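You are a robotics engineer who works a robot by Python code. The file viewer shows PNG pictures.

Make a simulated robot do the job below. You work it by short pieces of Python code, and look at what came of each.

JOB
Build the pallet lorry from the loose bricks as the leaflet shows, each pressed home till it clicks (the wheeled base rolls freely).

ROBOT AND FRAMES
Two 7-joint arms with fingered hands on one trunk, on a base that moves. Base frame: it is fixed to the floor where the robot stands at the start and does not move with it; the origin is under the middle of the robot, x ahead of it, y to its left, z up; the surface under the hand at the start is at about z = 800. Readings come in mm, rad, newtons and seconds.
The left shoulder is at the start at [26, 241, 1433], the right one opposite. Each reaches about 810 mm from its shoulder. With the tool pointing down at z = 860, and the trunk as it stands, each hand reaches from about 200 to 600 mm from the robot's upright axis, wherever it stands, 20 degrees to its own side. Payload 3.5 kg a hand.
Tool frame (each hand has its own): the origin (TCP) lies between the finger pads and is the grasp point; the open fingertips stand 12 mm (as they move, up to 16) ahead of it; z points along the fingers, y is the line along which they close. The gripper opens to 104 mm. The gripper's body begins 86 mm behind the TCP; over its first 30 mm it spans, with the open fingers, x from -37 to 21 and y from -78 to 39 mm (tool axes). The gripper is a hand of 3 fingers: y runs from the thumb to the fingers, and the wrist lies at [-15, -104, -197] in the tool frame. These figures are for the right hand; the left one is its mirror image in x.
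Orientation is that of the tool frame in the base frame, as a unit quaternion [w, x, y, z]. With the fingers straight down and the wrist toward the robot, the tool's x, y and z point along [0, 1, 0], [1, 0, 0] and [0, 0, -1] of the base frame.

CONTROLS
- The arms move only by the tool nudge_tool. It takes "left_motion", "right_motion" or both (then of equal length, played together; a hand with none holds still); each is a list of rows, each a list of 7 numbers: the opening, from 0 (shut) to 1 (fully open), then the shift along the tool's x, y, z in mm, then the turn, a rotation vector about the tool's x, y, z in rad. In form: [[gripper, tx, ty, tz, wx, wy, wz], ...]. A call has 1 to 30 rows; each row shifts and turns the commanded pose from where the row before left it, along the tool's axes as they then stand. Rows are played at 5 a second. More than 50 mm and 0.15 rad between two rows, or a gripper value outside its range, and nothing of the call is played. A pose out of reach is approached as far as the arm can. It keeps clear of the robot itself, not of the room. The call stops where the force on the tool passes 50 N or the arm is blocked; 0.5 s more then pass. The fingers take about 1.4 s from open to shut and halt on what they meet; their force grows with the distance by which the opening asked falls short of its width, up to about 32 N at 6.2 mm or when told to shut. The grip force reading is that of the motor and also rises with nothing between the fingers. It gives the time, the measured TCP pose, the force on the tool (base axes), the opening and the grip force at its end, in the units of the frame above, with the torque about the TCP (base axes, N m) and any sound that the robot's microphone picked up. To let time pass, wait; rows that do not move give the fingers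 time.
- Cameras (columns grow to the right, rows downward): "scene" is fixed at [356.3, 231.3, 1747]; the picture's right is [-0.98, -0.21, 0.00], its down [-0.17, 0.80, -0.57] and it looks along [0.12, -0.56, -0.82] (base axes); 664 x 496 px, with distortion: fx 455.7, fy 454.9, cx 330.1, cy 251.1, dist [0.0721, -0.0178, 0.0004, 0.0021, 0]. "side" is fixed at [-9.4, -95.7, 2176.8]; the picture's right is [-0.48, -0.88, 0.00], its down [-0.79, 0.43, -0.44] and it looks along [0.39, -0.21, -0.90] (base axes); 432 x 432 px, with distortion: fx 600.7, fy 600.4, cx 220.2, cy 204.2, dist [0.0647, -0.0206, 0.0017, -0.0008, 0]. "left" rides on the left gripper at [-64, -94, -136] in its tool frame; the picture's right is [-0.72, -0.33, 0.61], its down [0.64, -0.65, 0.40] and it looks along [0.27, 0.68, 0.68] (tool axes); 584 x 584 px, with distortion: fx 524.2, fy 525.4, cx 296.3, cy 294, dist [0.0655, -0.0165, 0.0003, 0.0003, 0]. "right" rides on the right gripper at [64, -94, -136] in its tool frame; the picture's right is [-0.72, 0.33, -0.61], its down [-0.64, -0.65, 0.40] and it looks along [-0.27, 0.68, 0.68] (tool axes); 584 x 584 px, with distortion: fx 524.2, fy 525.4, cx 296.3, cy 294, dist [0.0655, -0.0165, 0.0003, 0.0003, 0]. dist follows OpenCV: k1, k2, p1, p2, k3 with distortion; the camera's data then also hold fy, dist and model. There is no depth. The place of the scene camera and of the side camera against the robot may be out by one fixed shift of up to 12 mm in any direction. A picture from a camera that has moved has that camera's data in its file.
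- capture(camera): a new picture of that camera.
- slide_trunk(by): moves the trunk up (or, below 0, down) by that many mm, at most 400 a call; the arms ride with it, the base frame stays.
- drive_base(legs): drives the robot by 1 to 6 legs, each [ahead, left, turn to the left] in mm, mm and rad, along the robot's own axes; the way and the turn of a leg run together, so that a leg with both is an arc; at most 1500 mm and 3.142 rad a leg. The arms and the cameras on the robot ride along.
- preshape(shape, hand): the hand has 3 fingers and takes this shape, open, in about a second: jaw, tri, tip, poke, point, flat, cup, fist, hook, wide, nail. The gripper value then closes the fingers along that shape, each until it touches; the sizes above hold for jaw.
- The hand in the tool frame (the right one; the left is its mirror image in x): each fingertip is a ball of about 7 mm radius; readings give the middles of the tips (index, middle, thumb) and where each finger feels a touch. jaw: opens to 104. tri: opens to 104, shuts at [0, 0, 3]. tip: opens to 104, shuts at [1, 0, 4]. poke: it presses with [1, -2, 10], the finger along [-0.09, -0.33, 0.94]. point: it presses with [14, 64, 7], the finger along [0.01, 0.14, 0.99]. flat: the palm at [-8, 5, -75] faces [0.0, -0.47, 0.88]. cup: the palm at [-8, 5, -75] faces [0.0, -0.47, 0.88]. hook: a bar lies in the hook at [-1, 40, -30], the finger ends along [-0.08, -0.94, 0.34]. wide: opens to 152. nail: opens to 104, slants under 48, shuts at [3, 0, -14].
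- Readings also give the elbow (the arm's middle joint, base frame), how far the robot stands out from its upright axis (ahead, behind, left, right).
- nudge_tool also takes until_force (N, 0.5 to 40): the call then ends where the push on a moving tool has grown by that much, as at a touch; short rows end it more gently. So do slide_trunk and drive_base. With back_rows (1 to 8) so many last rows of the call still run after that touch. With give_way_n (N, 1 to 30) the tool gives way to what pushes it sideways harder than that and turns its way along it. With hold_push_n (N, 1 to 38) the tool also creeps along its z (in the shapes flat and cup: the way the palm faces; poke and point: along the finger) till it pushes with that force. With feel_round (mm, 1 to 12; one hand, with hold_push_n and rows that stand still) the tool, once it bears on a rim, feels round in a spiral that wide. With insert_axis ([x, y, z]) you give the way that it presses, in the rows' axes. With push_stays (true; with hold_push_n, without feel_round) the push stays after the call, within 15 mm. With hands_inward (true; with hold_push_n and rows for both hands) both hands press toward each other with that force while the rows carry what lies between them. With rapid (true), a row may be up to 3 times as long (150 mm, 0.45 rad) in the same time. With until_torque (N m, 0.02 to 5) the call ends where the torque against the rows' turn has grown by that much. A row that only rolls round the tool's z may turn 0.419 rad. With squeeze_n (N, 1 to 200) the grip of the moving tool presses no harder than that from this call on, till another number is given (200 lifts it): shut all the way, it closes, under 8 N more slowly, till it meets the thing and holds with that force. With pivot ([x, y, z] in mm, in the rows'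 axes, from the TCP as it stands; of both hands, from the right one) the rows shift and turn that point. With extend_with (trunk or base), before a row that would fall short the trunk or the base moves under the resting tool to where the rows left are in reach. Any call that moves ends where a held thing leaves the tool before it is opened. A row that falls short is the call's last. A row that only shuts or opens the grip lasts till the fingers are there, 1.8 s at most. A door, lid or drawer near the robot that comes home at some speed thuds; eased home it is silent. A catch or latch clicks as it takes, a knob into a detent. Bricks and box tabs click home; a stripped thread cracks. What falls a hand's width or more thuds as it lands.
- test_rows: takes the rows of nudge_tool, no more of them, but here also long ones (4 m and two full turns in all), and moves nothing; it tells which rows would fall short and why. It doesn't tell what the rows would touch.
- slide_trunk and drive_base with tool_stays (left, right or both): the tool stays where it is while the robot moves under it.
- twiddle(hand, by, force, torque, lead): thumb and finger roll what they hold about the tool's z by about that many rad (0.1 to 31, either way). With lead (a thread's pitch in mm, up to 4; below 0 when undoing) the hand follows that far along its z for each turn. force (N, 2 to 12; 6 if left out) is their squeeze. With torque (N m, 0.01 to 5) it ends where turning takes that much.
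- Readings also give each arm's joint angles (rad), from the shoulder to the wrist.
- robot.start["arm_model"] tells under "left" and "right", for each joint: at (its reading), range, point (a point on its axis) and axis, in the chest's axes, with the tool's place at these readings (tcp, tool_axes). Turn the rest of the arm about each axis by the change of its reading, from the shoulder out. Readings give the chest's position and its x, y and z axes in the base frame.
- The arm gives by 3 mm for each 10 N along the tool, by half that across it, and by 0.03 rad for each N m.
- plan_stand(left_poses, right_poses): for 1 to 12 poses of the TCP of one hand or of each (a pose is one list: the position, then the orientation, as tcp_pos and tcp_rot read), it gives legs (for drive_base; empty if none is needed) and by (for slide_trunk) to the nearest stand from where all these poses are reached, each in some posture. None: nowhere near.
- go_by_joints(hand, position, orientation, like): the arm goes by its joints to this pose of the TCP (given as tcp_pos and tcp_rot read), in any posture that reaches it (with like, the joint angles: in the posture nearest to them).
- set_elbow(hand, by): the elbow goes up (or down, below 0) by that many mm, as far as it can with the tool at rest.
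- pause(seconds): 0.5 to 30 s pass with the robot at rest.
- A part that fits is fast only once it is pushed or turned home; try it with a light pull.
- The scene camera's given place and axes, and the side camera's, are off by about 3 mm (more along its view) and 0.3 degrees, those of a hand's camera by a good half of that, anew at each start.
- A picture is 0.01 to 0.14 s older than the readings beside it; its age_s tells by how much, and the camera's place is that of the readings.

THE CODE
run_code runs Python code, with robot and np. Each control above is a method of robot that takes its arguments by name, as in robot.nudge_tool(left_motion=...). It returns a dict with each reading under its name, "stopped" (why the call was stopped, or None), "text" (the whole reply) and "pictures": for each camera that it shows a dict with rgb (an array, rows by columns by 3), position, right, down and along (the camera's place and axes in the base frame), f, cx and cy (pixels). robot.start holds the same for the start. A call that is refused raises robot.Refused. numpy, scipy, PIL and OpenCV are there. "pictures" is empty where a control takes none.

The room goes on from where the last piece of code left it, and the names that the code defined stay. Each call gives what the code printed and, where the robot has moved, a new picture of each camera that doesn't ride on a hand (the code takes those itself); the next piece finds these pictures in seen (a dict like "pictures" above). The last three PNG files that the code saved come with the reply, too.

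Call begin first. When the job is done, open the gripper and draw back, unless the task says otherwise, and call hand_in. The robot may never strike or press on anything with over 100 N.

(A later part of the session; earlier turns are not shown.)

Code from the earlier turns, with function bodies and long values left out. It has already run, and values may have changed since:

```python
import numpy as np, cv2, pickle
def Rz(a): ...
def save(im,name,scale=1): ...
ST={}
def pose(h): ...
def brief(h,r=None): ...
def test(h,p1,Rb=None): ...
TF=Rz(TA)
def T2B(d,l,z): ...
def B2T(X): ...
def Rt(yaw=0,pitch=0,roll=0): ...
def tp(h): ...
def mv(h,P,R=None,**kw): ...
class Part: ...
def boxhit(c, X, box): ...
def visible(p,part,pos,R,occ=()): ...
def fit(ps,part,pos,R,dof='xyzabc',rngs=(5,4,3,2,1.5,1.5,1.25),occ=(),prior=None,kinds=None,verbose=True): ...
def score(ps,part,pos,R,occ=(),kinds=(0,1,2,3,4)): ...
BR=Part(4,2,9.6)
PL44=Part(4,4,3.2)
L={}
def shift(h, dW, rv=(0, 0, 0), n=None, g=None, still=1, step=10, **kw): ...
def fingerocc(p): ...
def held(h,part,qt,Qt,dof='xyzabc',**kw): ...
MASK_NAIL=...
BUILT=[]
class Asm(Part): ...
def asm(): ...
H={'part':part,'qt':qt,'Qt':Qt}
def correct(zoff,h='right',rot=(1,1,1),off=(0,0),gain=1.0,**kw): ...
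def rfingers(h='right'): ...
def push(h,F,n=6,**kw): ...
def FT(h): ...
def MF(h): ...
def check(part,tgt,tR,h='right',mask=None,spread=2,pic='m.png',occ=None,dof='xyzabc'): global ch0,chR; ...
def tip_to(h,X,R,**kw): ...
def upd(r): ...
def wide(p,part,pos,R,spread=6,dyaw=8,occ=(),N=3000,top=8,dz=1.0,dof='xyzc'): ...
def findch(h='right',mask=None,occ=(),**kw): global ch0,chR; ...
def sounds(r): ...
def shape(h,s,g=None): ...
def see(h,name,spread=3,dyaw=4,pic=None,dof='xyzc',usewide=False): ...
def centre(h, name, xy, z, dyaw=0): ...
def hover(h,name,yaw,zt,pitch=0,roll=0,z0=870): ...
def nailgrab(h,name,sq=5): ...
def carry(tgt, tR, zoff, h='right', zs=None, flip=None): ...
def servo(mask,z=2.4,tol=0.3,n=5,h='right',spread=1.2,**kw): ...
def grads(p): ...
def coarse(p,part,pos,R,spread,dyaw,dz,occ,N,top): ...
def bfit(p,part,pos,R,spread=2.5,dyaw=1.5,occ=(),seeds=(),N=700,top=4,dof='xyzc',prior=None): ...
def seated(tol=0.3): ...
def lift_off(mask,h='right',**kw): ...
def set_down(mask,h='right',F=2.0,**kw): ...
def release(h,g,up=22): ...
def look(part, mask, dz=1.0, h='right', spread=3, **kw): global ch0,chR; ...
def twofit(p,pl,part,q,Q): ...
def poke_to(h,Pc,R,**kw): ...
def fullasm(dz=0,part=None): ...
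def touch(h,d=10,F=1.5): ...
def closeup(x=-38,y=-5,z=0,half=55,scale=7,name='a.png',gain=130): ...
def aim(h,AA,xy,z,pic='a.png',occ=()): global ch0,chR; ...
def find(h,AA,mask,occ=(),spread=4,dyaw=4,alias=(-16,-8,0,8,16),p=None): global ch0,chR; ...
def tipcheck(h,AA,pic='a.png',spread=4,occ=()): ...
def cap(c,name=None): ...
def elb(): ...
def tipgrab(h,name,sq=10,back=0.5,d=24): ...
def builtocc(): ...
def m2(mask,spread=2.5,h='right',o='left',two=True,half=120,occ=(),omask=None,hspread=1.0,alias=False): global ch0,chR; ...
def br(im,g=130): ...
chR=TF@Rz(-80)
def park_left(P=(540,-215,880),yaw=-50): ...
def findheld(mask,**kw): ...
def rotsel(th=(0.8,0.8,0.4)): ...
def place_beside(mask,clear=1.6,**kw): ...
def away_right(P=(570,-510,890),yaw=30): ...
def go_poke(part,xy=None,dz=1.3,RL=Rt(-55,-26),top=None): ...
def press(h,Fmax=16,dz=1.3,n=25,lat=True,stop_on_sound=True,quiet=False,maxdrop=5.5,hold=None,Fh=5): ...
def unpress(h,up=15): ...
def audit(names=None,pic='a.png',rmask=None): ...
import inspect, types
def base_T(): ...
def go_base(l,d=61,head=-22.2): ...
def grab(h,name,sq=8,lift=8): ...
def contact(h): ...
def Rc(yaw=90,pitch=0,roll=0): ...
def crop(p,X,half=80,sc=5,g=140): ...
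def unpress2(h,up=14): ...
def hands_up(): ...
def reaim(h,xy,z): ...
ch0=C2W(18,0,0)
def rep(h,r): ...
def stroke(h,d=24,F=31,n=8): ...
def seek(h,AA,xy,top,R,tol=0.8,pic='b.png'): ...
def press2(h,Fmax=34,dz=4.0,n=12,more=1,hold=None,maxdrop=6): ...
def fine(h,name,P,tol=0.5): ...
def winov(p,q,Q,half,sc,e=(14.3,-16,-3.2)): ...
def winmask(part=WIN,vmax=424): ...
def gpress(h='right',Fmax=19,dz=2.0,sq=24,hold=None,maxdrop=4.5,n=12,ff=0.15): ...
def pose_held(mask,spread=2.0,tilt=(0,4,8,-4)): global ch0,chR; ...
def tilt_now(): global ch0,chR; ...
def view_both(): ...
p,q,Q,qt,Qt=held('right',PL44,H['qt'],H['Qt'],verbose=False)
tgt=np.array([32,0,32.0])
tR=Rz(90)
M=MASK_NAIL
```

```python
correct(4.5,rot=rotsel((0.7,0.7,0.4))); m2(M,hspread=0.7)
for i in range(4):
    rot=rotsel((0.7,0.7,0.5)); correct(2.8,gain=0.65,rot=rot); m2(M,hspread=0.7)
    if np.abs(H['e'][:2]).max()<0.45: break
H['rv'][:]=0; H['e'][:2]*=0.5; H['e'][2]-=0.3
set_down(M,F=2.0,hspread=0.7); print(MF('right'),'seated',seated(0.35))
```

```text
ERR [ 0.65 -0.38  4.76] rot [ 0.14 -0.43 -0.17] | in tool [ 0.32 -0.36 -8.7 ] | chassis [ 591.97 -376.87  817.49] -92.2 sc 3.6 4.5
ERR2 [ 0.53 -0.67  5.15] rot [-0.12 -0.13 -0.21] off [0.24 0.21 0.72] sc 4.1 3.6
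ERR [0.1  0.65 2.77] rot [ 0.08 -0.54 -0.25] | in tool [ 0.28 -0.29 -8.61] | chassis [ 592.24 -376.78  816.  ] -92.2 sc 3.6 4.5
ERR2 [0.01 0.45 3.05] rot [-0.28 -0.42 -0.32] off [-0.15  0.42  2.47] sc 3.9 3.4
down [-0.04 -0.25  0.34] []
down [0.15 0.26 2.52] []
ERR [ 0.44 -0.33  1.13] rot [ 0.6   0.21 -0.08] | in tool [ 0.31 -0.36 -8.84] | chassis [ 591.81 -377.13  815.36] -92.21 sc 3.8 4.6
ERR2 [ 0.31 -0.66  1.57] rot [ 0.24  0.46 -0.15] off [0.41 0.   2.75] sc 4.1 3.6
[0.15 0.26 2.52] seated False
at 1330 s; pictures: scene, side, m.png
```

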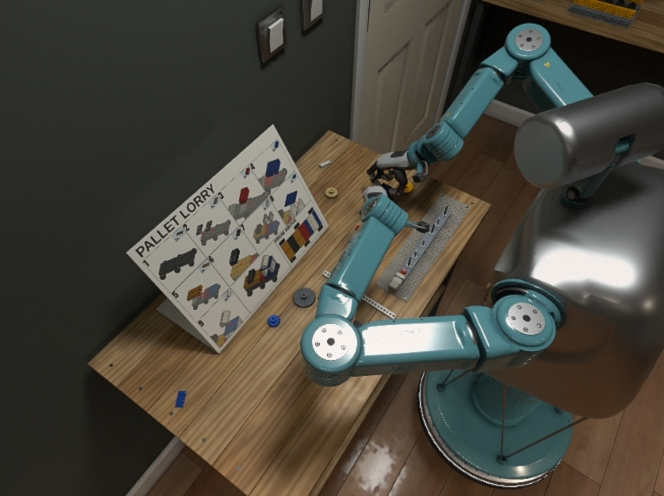

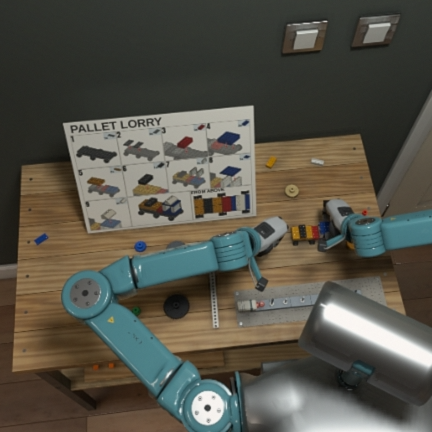

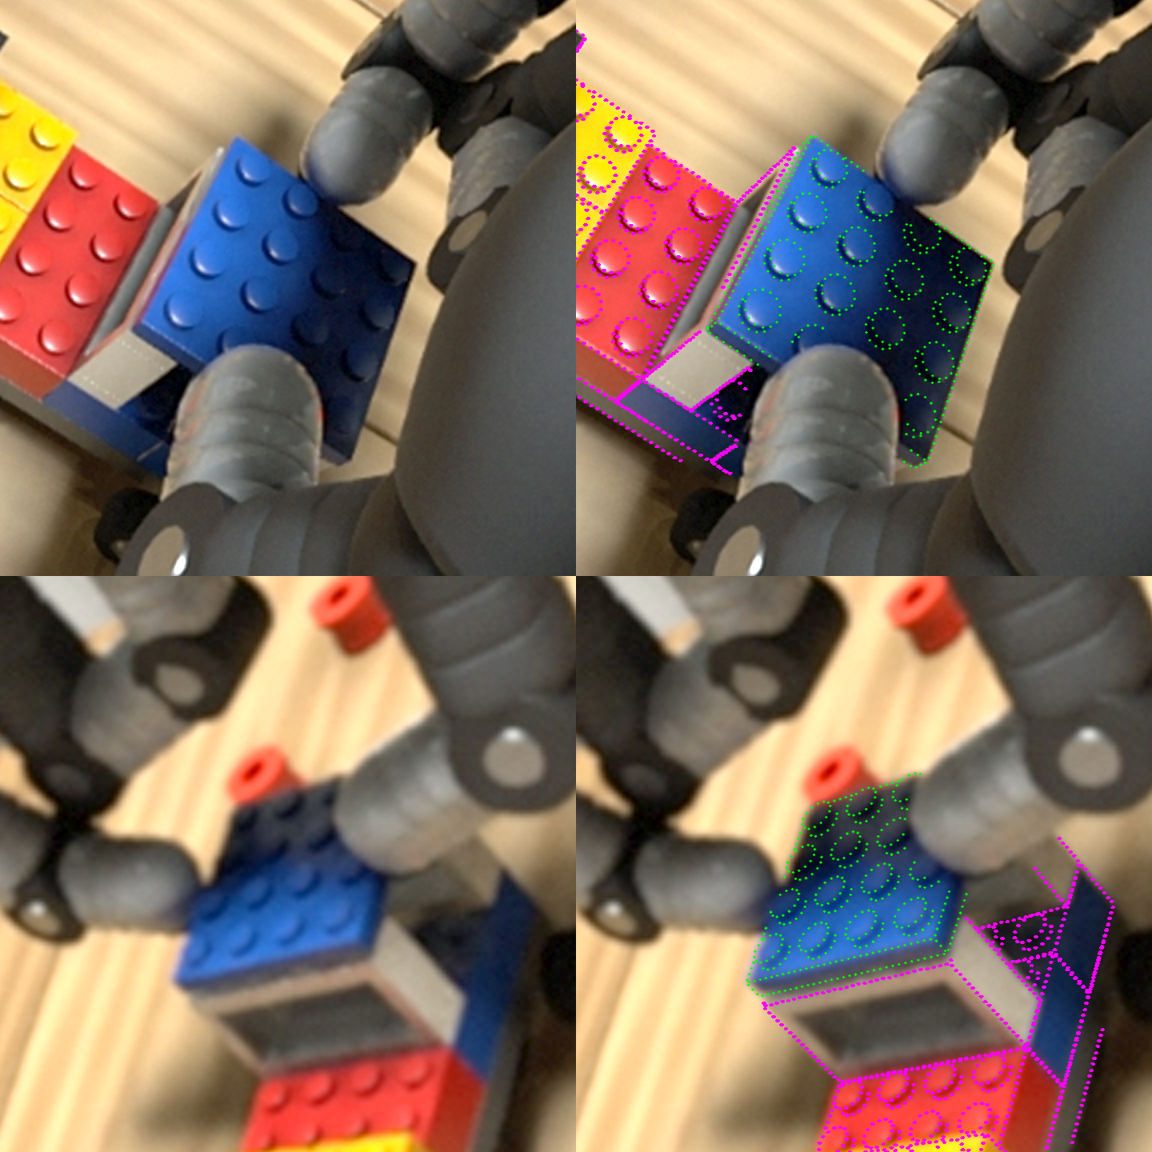

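```python
for i in range(3):
    shift('right',chR@np.array([-0.2,0.7,0]),n=2,still=3); print(chR.T@TF@MF('right')); m2(M,hspread=0.7)
    if H['e'][1]>-0.3 or abs((chR.T@TF@MF('right'))[1])>1.2: break
print('seated',seated(0.35))
```

```text
[-0.24  0.01  2.72]
ERR [ 0.41 -0.41  1.23] rot [ 0.54  0.28 -0.08] | in tool [ 0.35 -0.42 -8.92] | chassis [ 591.82 -377.13  815.35] -92.21 sc 3.8 4.5
ERR2 [ 0.31 -0.68  1.59] rot [ 0.22  0.47 -0.15] off [ 0.4  -0.02  2.79] sc 4.2 3.7
[-0.13 -0.3   2.05]
ERR [0.14 0.39 0.9 ] rot [0.16 0.27 0.16] | in tool [ 0.35 -0.37 -8.87] | chassis [ 592.73 -377.85  815.73] -92.54 sc 3.9 4.6
ERR2 [0.08 0.24 1.1 ] rot [-0.11  0.3   0.1 ] off [-0.32  1.52  2.51] sc 4.1 3.6
seated True
at 1332 s; pictures: scene, side, m.png
```

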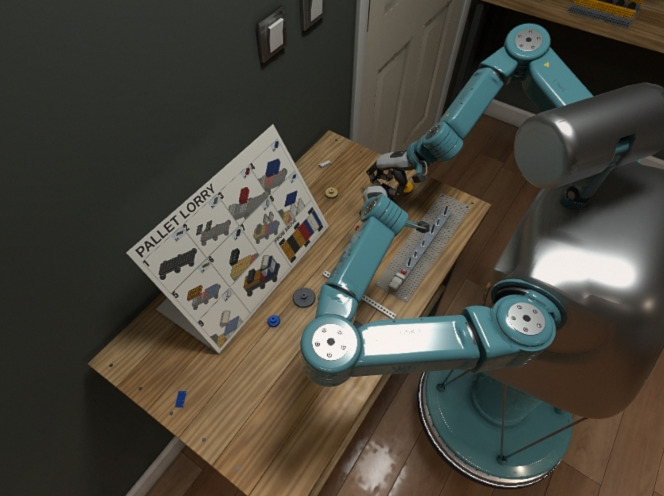

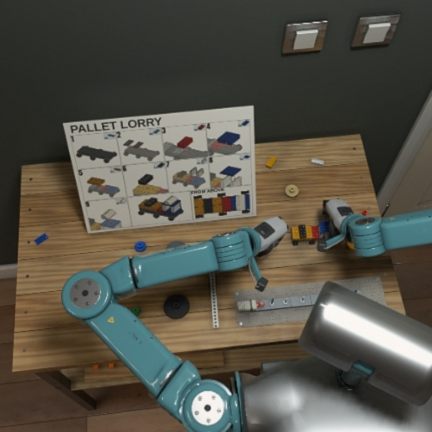

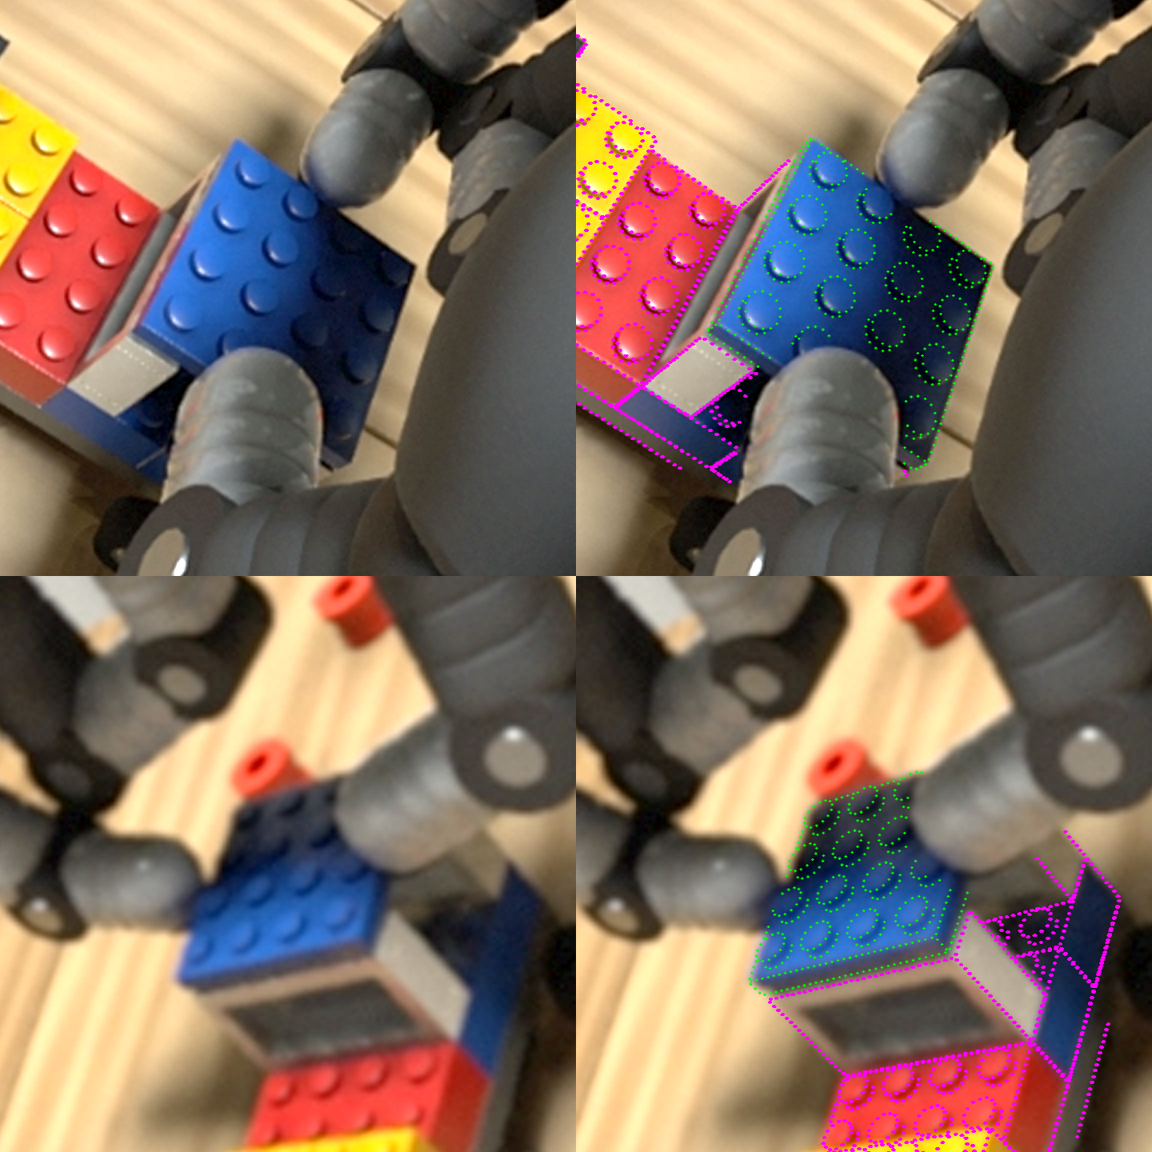

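```python
release('right',0.39,up=18)
look(PL44,MASK_NAIL,dz=1.2); ok=seated(0.4); print('seated',ok)
if ok:
    shift('right',[0,0,25],step=10); away_right((570,-540,905),50)
    seek('left',fullasm(1.3,PL44),(30,-0.8),32+1.3,Rc(10,-30,-6))
```

```text
eased [-1.12  0.02  1.35]
[] None
[]
ERR [0.16 0.37 0.95] rot [0.48 0.15 0.28] | in tool [-2.68 -0.69  8.34] | chassis [ 592.31 -378.28  815.91] -92.3 sc 4.1 4.5
ERR2 [0.05 0.1  1.43] rot [-0.21 -0.34  0.14] off [0.29 0.59 2.28] sc 4.2 3.8
seated True
elbows [451.12  15.93 973.2 ] [ 318.14 -830.67 1112.1 ]
  find [(-16, 2.79), (-8, 2.99), (0, 4.19), (8, 4.19), (16, 2.8)]
chassis T [ 593.23 -378.    818.2 ] ypr [-92.66   0.     0.  ]
left tip in chassis [30.65 -0.9  51.14] reading [31.51 -1.62 51.9 ]
touch left [ 593.11 -406.1   857.9 ] [[-3.7, -3.0, 7.6], None, None] [] stopped
left tip [30.62 -1.37 39.8 ] contact [29.89 -3.05 33.81]
nominal tip [29.76 -0.65 39.04]
at 1346 s; pictures: scene, side, m.png, b.png
```

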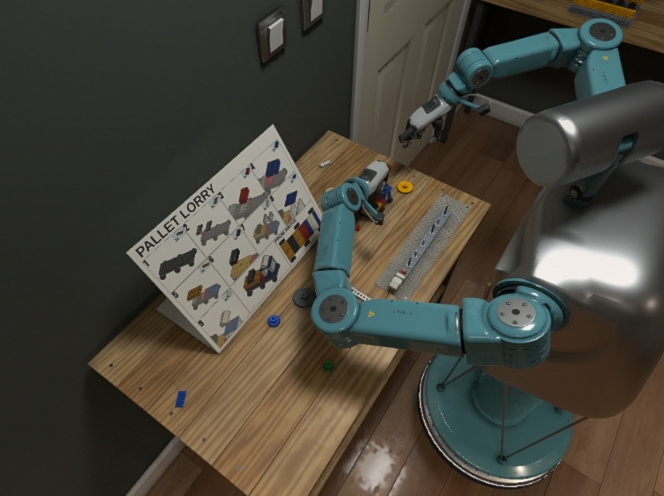

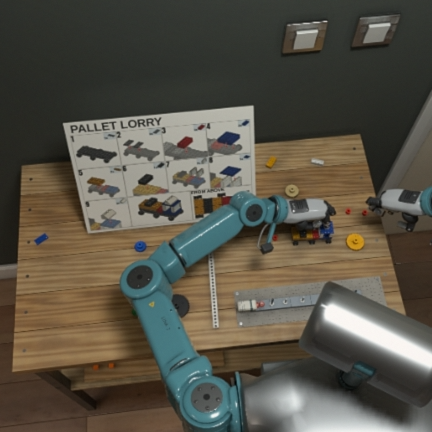

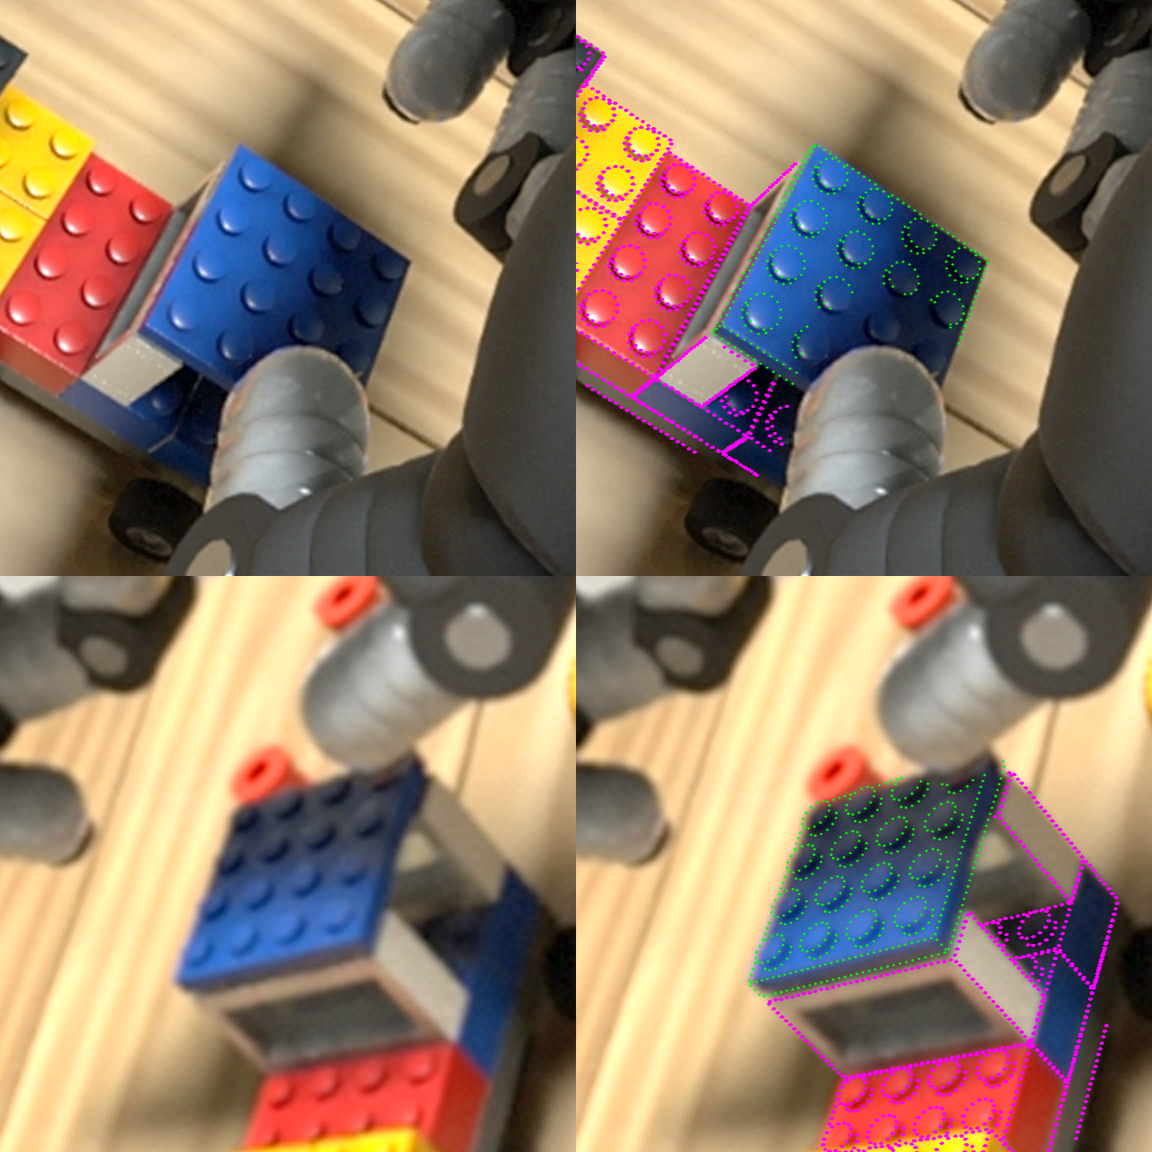

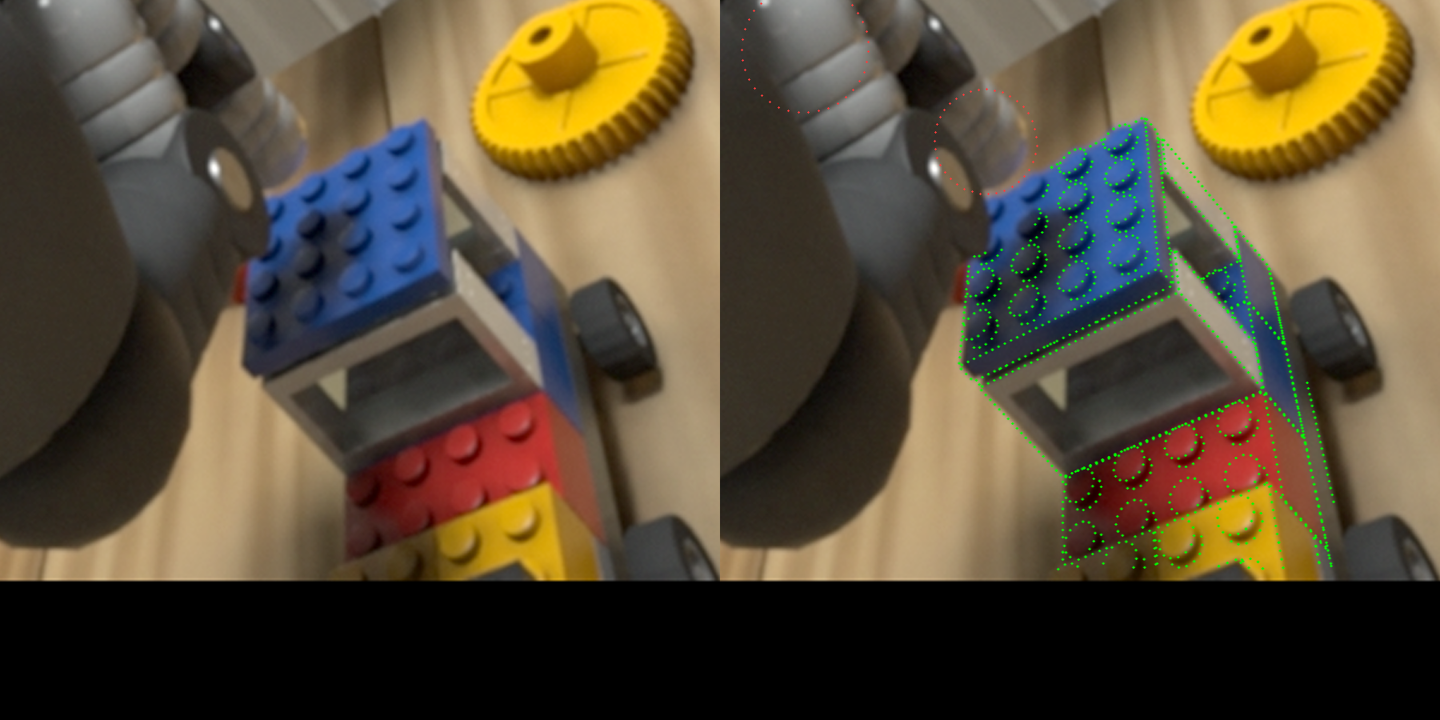

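```python
hd=press2('left',34,dz=4.5,more=2); unpress2('left',22); print(hd)
BUILT.append(('roof',PL44,tgt.copy(),tR.copy())); A=asm()
mv('left',(B2T(ch0)[0]-37,B2T(ch0)[1]+80,900),Rt(-55,-25),quiet=True)
view_both(); audit(['or2','black','red','blue1','blue2','win1','win2','roof'])
```

```text
t 1347.4 F [ 0.04 -1.22  5.78] tip [32.51 -1.17 39.34] tool [-1.5, 2.9, 3.8] contact-tip [ 3.71  3.78 -5.05] []  
 t 1349.1 F [ 0.04 -0.73 12.72] tip [32.59 -2.2  38.44] tool [-2.6, 2.2, 4.1] contact-tip [ 2.87  4.44 -4.39] []  
 t 1350.7 F [-0.16  0.08 18.53] tip [28.66 -1.81 38.54] tool [-2.0, 0.7, 2.7] contact-tip [ 2.86  1.73 -4.24] []  
 t 1352.0 F [ 0.31 -1.32 24.59] tip [32.45 -0.29 38.13] tool [-1.2, 2.3, 4.2] contact-tip [ 2.64  3.37 -3.57] []  
 t 1353.4 F [ 0.18 -0.4  29.27] tip [33.96 -0.36 37.61] tool [-2.9, 4.7, 5.1] contact-tip [ 4.02  2.16 -3.62] ['heard: click']  
 t 1355.1 F [-0.04 -0.8  35.74] tip [31.87 -0.02 37.61] tool [-2.6, 2.0, 4.0] contact-tip [ 4.56  3.56 -3.49] []  
off left [ 592.79 -406.12  877.4 ] [ 0.13  0.48 -0.4 ] []
['heard: click']
  find [(-16, 4.84), (-8, 4.84), (0, 3.42), (8, 3.14), (16, 2.86)]
chassis T [ 592.97 -367.96  816.67] ypr [-92.26   0.     0.  ]
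red [-0.03  0.09 -0.03] [ 0.18 -0.37 -0.03]
blue1 [ 0.3   0.08 -0.54] [-1.28 -1.06 -1.74]
blue2 [-0.09 -0.03 -0.28] [-0.61 -1.36  0.34]
or2 [ 0.05  0.07 -0.03] [ 0.14 -0.07  0.02]
black [-0.17  0.33 -0.2 ] [-0.33  0.02 -0.02]
win1 [0.33 0.23 0.05] [-0.79  0.54 -1.2 ]
win2 [-0.31  0.25 -0.06] [-0.7  -0.74  0.13]
roof [-0.02  0.03  0.05] [-0.11 -0.22 -0.16]
at 1364 s; pictures: scene, side, a.png
```

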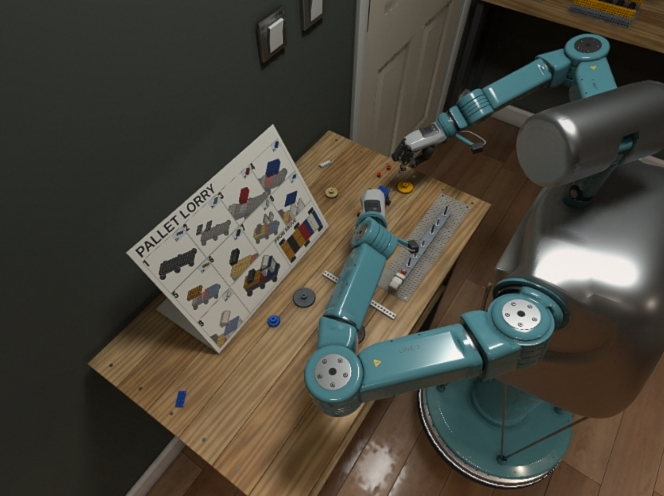

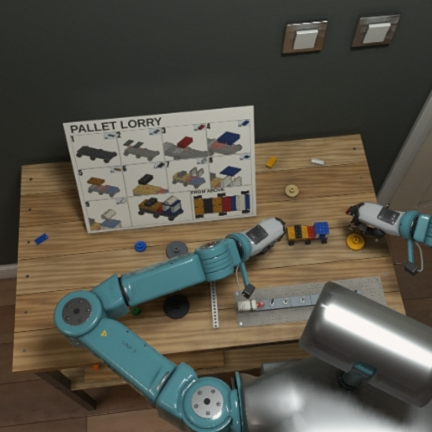

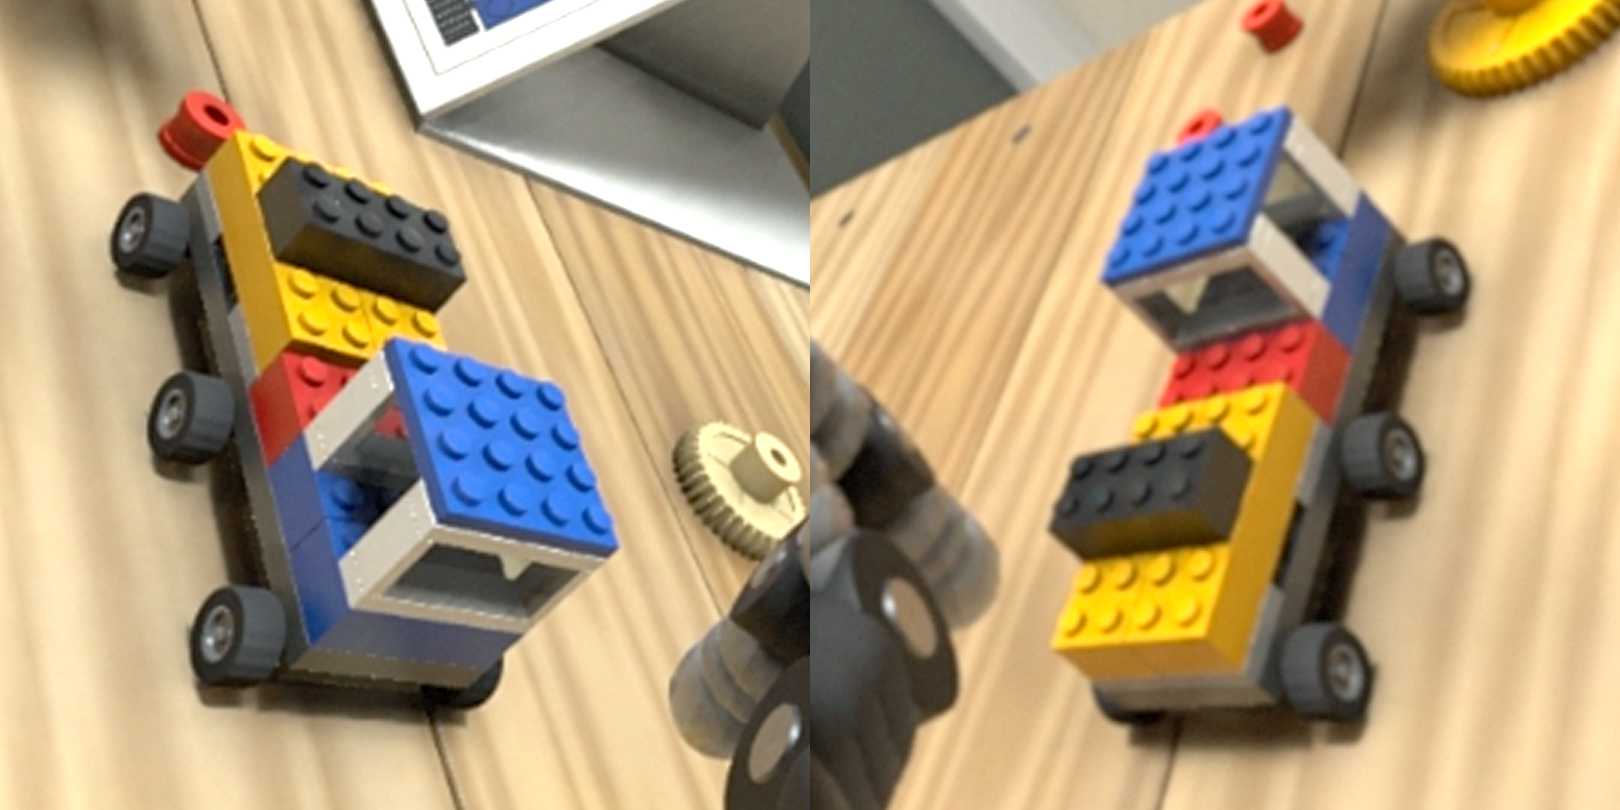

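```python
import dis,copy
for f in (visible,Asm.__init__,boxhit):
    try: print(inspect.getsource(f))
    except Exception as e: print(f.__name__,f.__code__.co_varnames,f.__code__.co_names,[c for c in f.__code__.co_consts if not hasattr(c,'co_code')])
print({k:(np.shape(v) if hasattr(v,'__len__') else v) for k,v in vars(A).items()})
for k in range(5):
    i=np.where(BR.K==k)[0]
    if len(i): print(k,len(i),BR.P[i[0]],BR.T[i[0]],BR.N1[i[0]],BR.N2[i[0]],BR.P[i[1]])
print(BR.sc)
```

```text
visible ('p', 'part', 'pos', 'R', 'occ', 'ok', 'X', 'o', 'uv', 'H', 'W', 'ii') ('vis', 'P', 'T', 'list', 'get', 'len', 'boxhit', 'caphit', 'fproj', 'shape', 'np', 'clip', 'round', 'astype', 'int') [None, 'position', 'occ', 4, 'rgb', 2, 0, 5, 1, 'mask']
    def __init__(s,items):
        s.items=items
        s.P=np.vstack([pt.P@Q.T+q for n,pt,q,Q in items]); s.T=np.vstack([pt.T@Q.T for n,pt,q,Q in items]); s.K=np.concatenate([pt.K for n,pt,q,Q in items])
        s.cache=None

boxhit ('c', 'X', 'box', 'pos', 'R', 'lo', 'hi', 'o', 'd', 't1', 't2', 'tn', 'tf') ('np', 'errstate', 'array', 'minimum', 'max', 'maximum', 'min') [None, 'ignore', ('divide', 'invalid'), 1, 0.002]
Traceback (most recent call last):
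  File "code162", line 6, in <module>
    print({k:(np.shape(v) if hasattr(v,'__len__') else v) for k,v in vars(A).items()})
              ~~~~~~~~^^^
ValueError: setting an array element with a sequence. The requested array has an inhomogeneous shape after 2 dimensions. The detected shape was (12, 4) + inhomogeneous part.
at 1364 s; pictures: none, as the robot has not moved
```

```python
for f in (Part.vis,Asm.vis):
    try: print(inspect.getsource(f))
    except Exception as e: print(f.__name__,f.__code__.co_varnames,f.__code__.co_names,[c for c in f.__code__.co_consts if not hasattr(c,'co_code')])
for k in range(5):
    i=np.where(BR.K==k)[0]
    if len(i): print(k,len(i),BR.P[i[0]],BR.T[i[0]],BR.N1[i[0]],BR.N2[i[0]],BR.P[i[1]])
print(BR.sc)
print(' '.join(f"{i.opname.split('_')[0][:2]}:{i.argrepr}" for i in dis.get_instructions(Part.vis) if i.argrepr)[:2500])
```

```text
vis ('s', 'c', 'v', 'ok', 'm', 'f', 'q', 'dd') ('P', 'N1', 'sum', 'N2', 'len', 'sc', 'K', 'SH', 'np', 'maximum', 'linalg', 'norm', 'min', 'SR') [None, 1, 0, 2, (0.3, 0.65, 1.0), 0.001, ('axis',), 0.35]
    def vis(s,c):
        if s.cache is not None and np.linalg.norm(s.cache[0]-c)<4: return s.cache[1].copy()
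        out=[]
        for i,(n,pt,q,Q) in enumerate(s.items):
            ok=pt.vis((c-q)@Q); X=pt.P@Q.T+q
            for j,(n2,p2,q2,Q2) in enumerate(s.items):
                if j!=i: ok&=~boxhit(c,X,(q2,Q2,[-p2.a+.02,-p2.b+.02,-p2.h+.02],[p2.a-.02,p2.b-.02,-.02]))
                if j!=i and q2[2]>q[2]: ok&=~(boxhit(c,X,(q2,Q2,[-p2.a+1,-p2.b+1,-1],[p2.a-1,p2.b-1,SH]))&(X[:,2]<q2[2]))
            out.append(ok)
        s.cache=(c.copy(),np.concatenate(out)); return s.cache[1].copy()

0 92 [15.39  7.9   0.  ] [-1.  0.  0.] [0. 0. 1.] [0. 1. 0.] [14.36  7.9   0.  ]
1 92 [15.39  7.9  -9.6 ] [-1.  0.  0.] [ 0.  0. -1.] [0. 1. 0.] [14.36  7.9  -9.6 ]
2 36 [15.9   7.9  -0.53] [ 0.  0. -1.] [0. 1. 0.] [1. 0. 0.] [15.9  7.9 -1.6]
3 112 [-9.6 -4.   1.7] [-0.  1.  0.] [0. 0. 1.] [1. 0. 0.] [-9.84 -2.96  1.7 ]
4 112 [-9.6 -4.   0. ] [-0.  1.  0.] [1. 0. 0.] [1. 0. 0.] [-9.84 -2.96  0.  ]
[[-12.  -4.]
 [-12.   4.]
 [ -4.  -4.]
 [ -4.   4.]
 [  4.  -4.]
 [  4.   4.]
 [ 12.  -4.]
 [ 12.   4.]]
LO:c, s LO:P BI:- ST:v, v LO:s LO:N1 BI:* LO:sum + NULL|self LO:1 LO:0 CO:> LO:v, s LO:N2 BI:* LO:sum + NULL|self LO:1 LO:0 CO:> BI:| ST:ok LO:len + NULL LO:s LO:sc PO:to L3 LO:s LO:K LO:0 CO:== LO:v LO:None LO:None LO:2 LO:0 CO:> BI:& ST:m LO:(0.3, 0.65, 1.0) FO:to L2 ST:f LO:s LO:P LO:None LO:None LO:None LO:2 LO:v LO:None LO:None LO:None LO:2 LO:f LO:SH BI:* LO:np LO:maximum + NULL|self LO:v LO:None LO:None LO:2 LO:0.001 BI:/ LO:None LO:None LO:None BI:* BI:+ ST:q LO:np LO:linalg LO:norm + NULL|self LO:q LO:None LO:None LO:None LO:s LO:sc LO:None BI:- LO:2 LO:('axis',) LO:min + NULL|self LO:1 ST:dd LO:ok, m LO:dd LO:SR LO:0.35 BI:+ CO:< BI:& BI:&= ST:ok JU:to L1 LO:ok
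at 1364 s; pictures: none, as the robot has not moved
```

```python
def make_slope(lip=1.7,yt=0.0):
    s=copy.deepcopy(BR); keep=(s.K>=3)&(s.P[:,1]>0)
    P,T,N1,N2,K=[list(x[keep]) for x in (s.P,s.T,s.N1,s.N2,s.K)]
    cs=np.array([(7.9,0),(yt,0),(-7.9,-9.6+lip),(-7.9,-9.6),(7.9,-9.6)]); n=len(cs); ns=[]
    for i in range(n):
        d=cs[(i+1)%n]-cs[i]; v=np.array([0,d[1],-d[0]]); ns.append(v/np.linalg.norm(v))
    def edge(a,b,n1,n2,k):
        Ln=np.linalg.norm(b-a); m=max(1,int(Ln))
        for u in (np.arange(m)+0.5)/m: P.append(a+u*(b-a)); T.append((b-a)/Ln); N1.append(n1); N2.append(n2); K.append(k)
    for i in range(n):
        y,z=cs[i]; edge(np.array([-15.9,y,z]),np.array([15.9,y,z]),ns[i-1],ns[i],0 if z==0 else 1 if z<-9.5 else 2)
        y2,z2=cs[(i+1)%n]
        for sx in (-1,1): edge(np.array([15.9*sx,y,z]),np.array([15.9*sx,y2,z2]),ns[i],np.array([sx,0,0.]),0 if z==0==z2 else 1 if max(z,z2)<-9.5 else 2)
    s.P,s.T,s.N1,s.N2,s.K=[np.array(x) for x in (P,T,N1,N2,K)]; s.sc=BR.sc[BR.sc[:,1]>0]; print(np.round(ns,2))
    return s
SL=make_slope()
hands_up(); shape('right','tip',0.43)
L['slope']=(SL,T2B(797,-431,809.4),TF@Rz(70))
print(test('right',T2B(797,-431,812),Rt(70)))
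print(ST['trunk travel left (down, up)'],B2T(ST['chest position']),base_T())
```

```text
[[ 0.    0.    1.  ]
 [ 0.   -0.71  0.71]
 [ 0.   -1.   -0.  ]
 [ 0.    0.   -1.  ]
 [ 0.    1.   -0.  ]]
right hand would fall short: row 9 (row 9: the arm is stretched; short by 17.0 mm and 0.035 rad; the last pose is in reach with the trunk moved by -150.0 mm; with extend_with the robot looks for a place from which the rows are in reach)
right fingertips at the last pose, as now bent (base frame): [[594.0, -678.0, 808.0], [579.0, -708.0, 859.0], [554.0, -722.0, 809.0]]
[-150.0, 604.0] [ 159.83 -327.6  1056.4 ] (array([  59.51, -326.84]), np.float64(-22.40264978961519))
at 1371 s; pictures: scene, side
```

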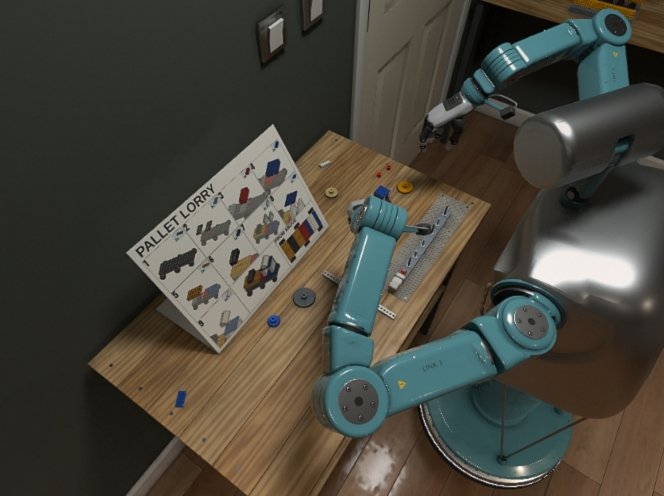

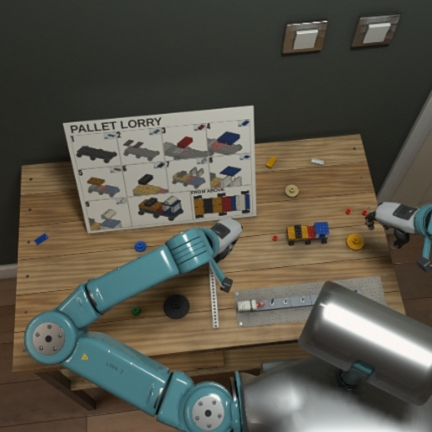

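```python
mv('left',(570,-140,975),Rt(-45,-10),quiet=True); mv('right',(660,-480,950),Rt(60,0),quiet=True)
r=upd(robot.slide_trunk(by=-60,tool_stays='both')); print(r['stopped'],B2T(ST['chest position']),tp('left'),tp('right')); elb()
t=test('right',T2B(797,-431,812),Rt(70)); print(t)
if 'every row' in t:
    mv('right',(790,-435,900),Rt(70),quiet=True); mv('right',(797,-431,855),Rt(70),step=15,quiet=True); elb()
    p=see('right','slope',spread=7,dyaw=10,usewide=True,pic='a.png'); save(br(p['rgb']),'b.png',1.3)
```

```text
None [ 187.18 -327.67  996.8 ] [ 571.6  -141.41  974.7 ] [ 658.32 -480.15  950.4 ]
elbows [ 347.84  178.24 1030.6 ] [ 416.06 -761.22 1087.3 ]
every row is in reach
right fingertips at the last pose, as now bent (base frame): [[596.0, -679.0, 808.0], [580.0, -710.0, 859.0], [556.0, -723.0, 809.0]]
elbows [ 347.84  178.24 1030.6 ] [ 505.47 -597.61 1021.5 ]
  wide [4.91 4.91 4.91 4.91 4.91 4.91 4.91 4.91]
slope [ 800.04 -432.15  810.23] yaw 69.6 tool yaw 70.1 in tool [-2.91  0.09 44.97] tips [ 0.2 28.6  4.4] [ -0.4 -29.6   3.2] score 4.91
at 1378 s; pictures: scene, side, a.png, b.png
```

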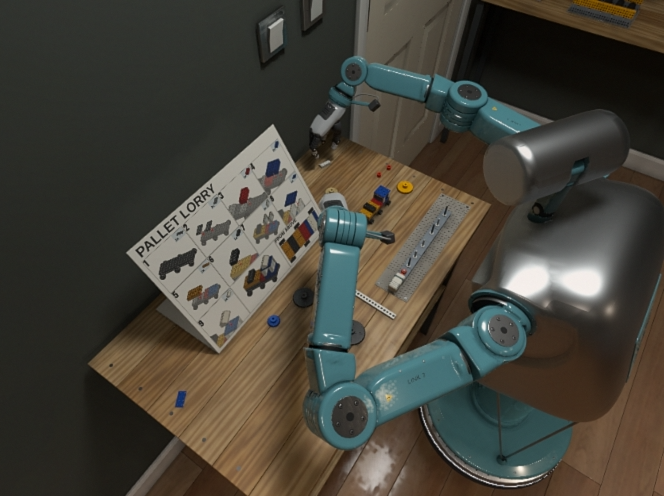

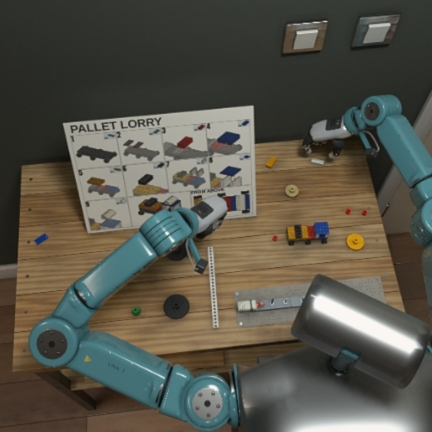

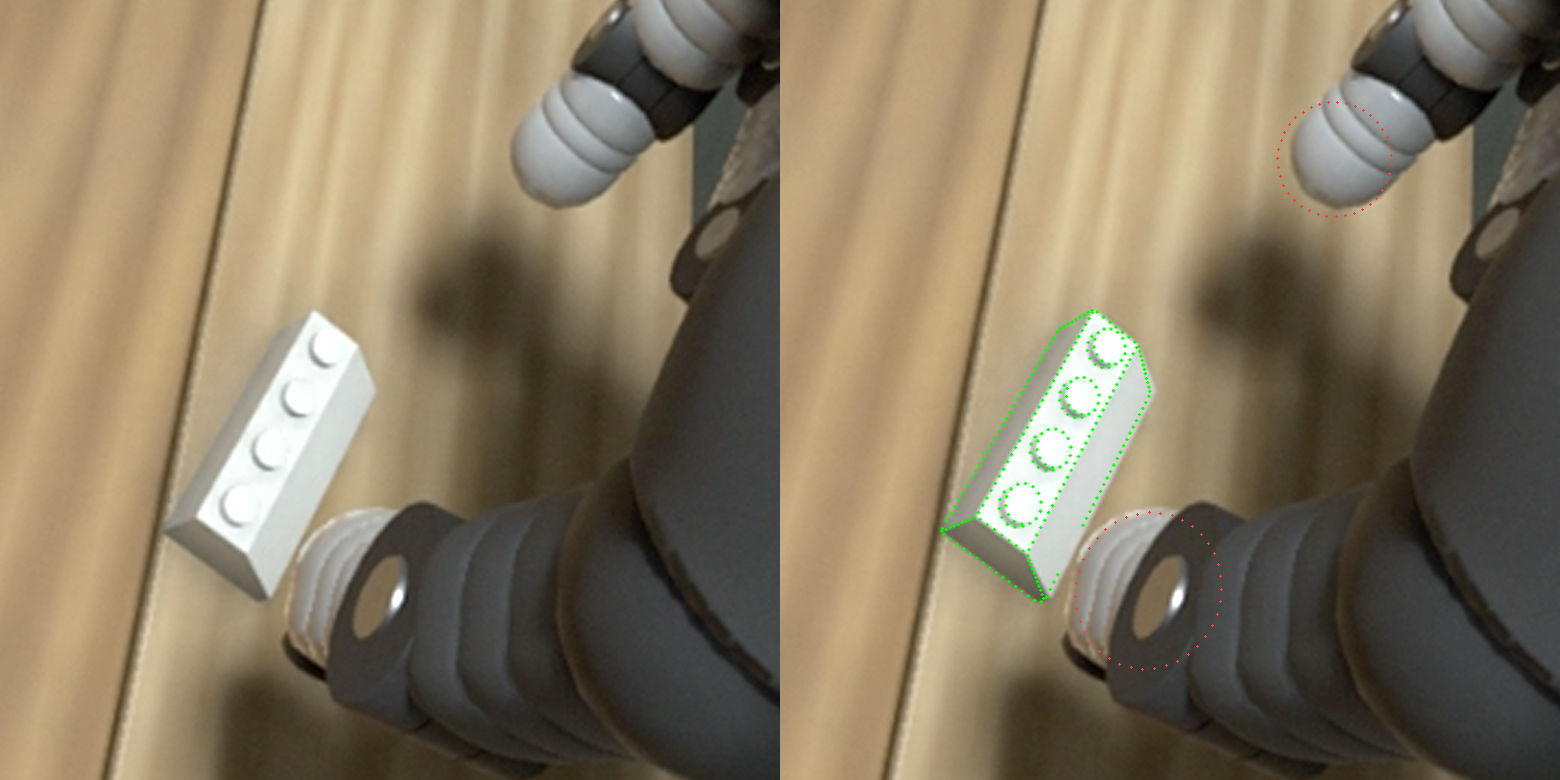

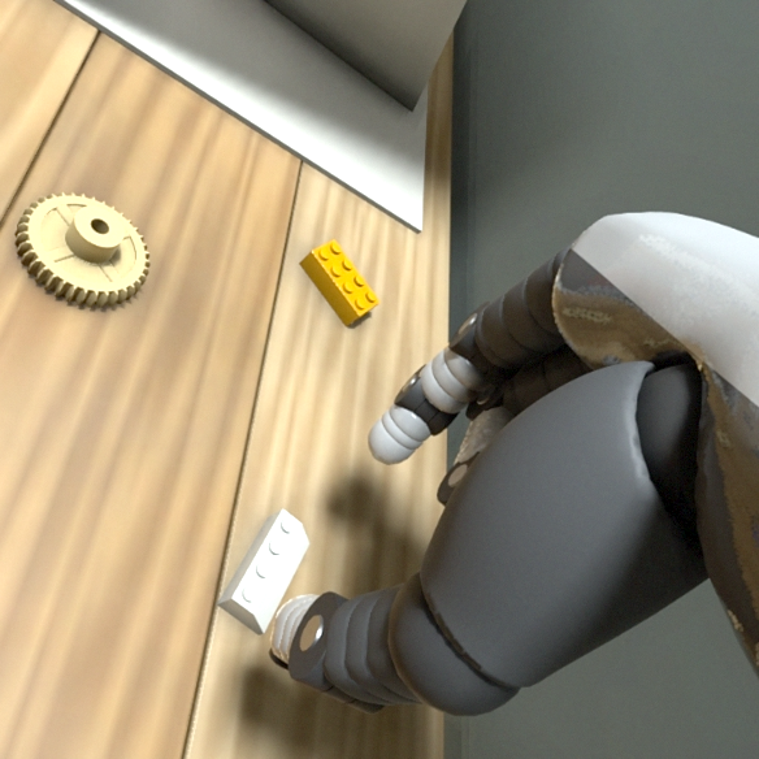

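```python
import io,contextlib
res=[]
for lip in (1.2,1.7,2.2,2.7,3.2):
    with contextlib.redirect_stdout(io.StringIO()): s=make_slope(lip)
    q,Q=fit(p,s,L['slope'][1],L['slope'][2],dof='xyzc',rngs=(2,1.5,1.25),occ=fingerocc(p),verbose=False); res.append((float(score([p],s,q,Q,fingerocc(p))),lip,s,q,Q))
print([(round(r[0],2),r[1]) for r in res]); b=max(res,key=lambda r:r[0]); SL=b[2]; L['slope']=(SL,b[3],b[4])
centre('right','slope',(-3.2,-0.5),18); see('right','slope',spread=2); centre('right','slope',(-3.2,-0.5),15); see('right','slope',spread=2)
e=pose('right')[1].T@(L['slope'][1]-pose('right')[0])
if abs(e[0]+3.2)>0.8: shift('right',pose('right')[1]@np.array([0.7*(e[0]+3.2),0,0]),n=2,still=2); see('right','slope',spread=2)
tipgrab('right','slope',back=0.3)
```

```text
[(4.74, 1.2), (4.91, 1.7), (5.08, 2.2), (5.13, 2.7), (5.13, 3.2)]
slope [ 798.81 -431.43  810.64] yaw 69.6 tool yaw 69.6 in tool [-3.33 -0.04 18.86] tips [ 0.2 28.6  4.4] [ -0.4 -29.6   3.2] score 5.0
slope [ 799.77 -432.04  810.45] yaw 69.6 tool yaw 69.6 in tool [-2.91 -1.   14.55] tips [ 0.2 28.6  4.4] [ -0.4 -29.6   3.2] score 5.1
touch right [ 795.6 -430.4  811.9] [[2.8, 31.8, 11.6], None, None] [] stopped
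slope [ 798.43 -431.85  810.08] yaw 69.6 tool yaw 69.6 in tool [-3.1  -0.3   1.82] tips [ 0.3 29.8  3.6] [ -0.4 -29.6   3.2] score 4.93
right t 1386.5 pos [ 573.9 -699.   812.4] F [-1.3, -0.3, 1.5] T [0.0, -0.01, -0.04] w 27.4 gf 3.6 stop None
[[1.3, 18.9, 7.1], None, [0.5, -17.8, 5.5]] [[-0.5, 22.2, 3.4], [-9.3, -4.0, -47.2], [-0.6, -22.0, 3.3]] []
held in tool [-3.04  0.15  1.97] world ypr [69.09  0.49 -0.14] tool ypr [69.53  0.08  0.21]
right t 1387.7 pos [ 574.9 -698.5  835.9] F [0.3, -0.2, 0.2] T [0.0, -0.02, -0.01] w 28.9 gf 9.7 stop None
[[-0.5, 15.6, 3.1], None, [-0.4, -15.9, 2.7]] []
held in tool [-2.89  0.32  1.09] world ypr [69.25  0.54 -0.36] tool ypr [69.64  0.04  0.11]
at 1388 s; pictures: scene, side, a.png, b.png
```

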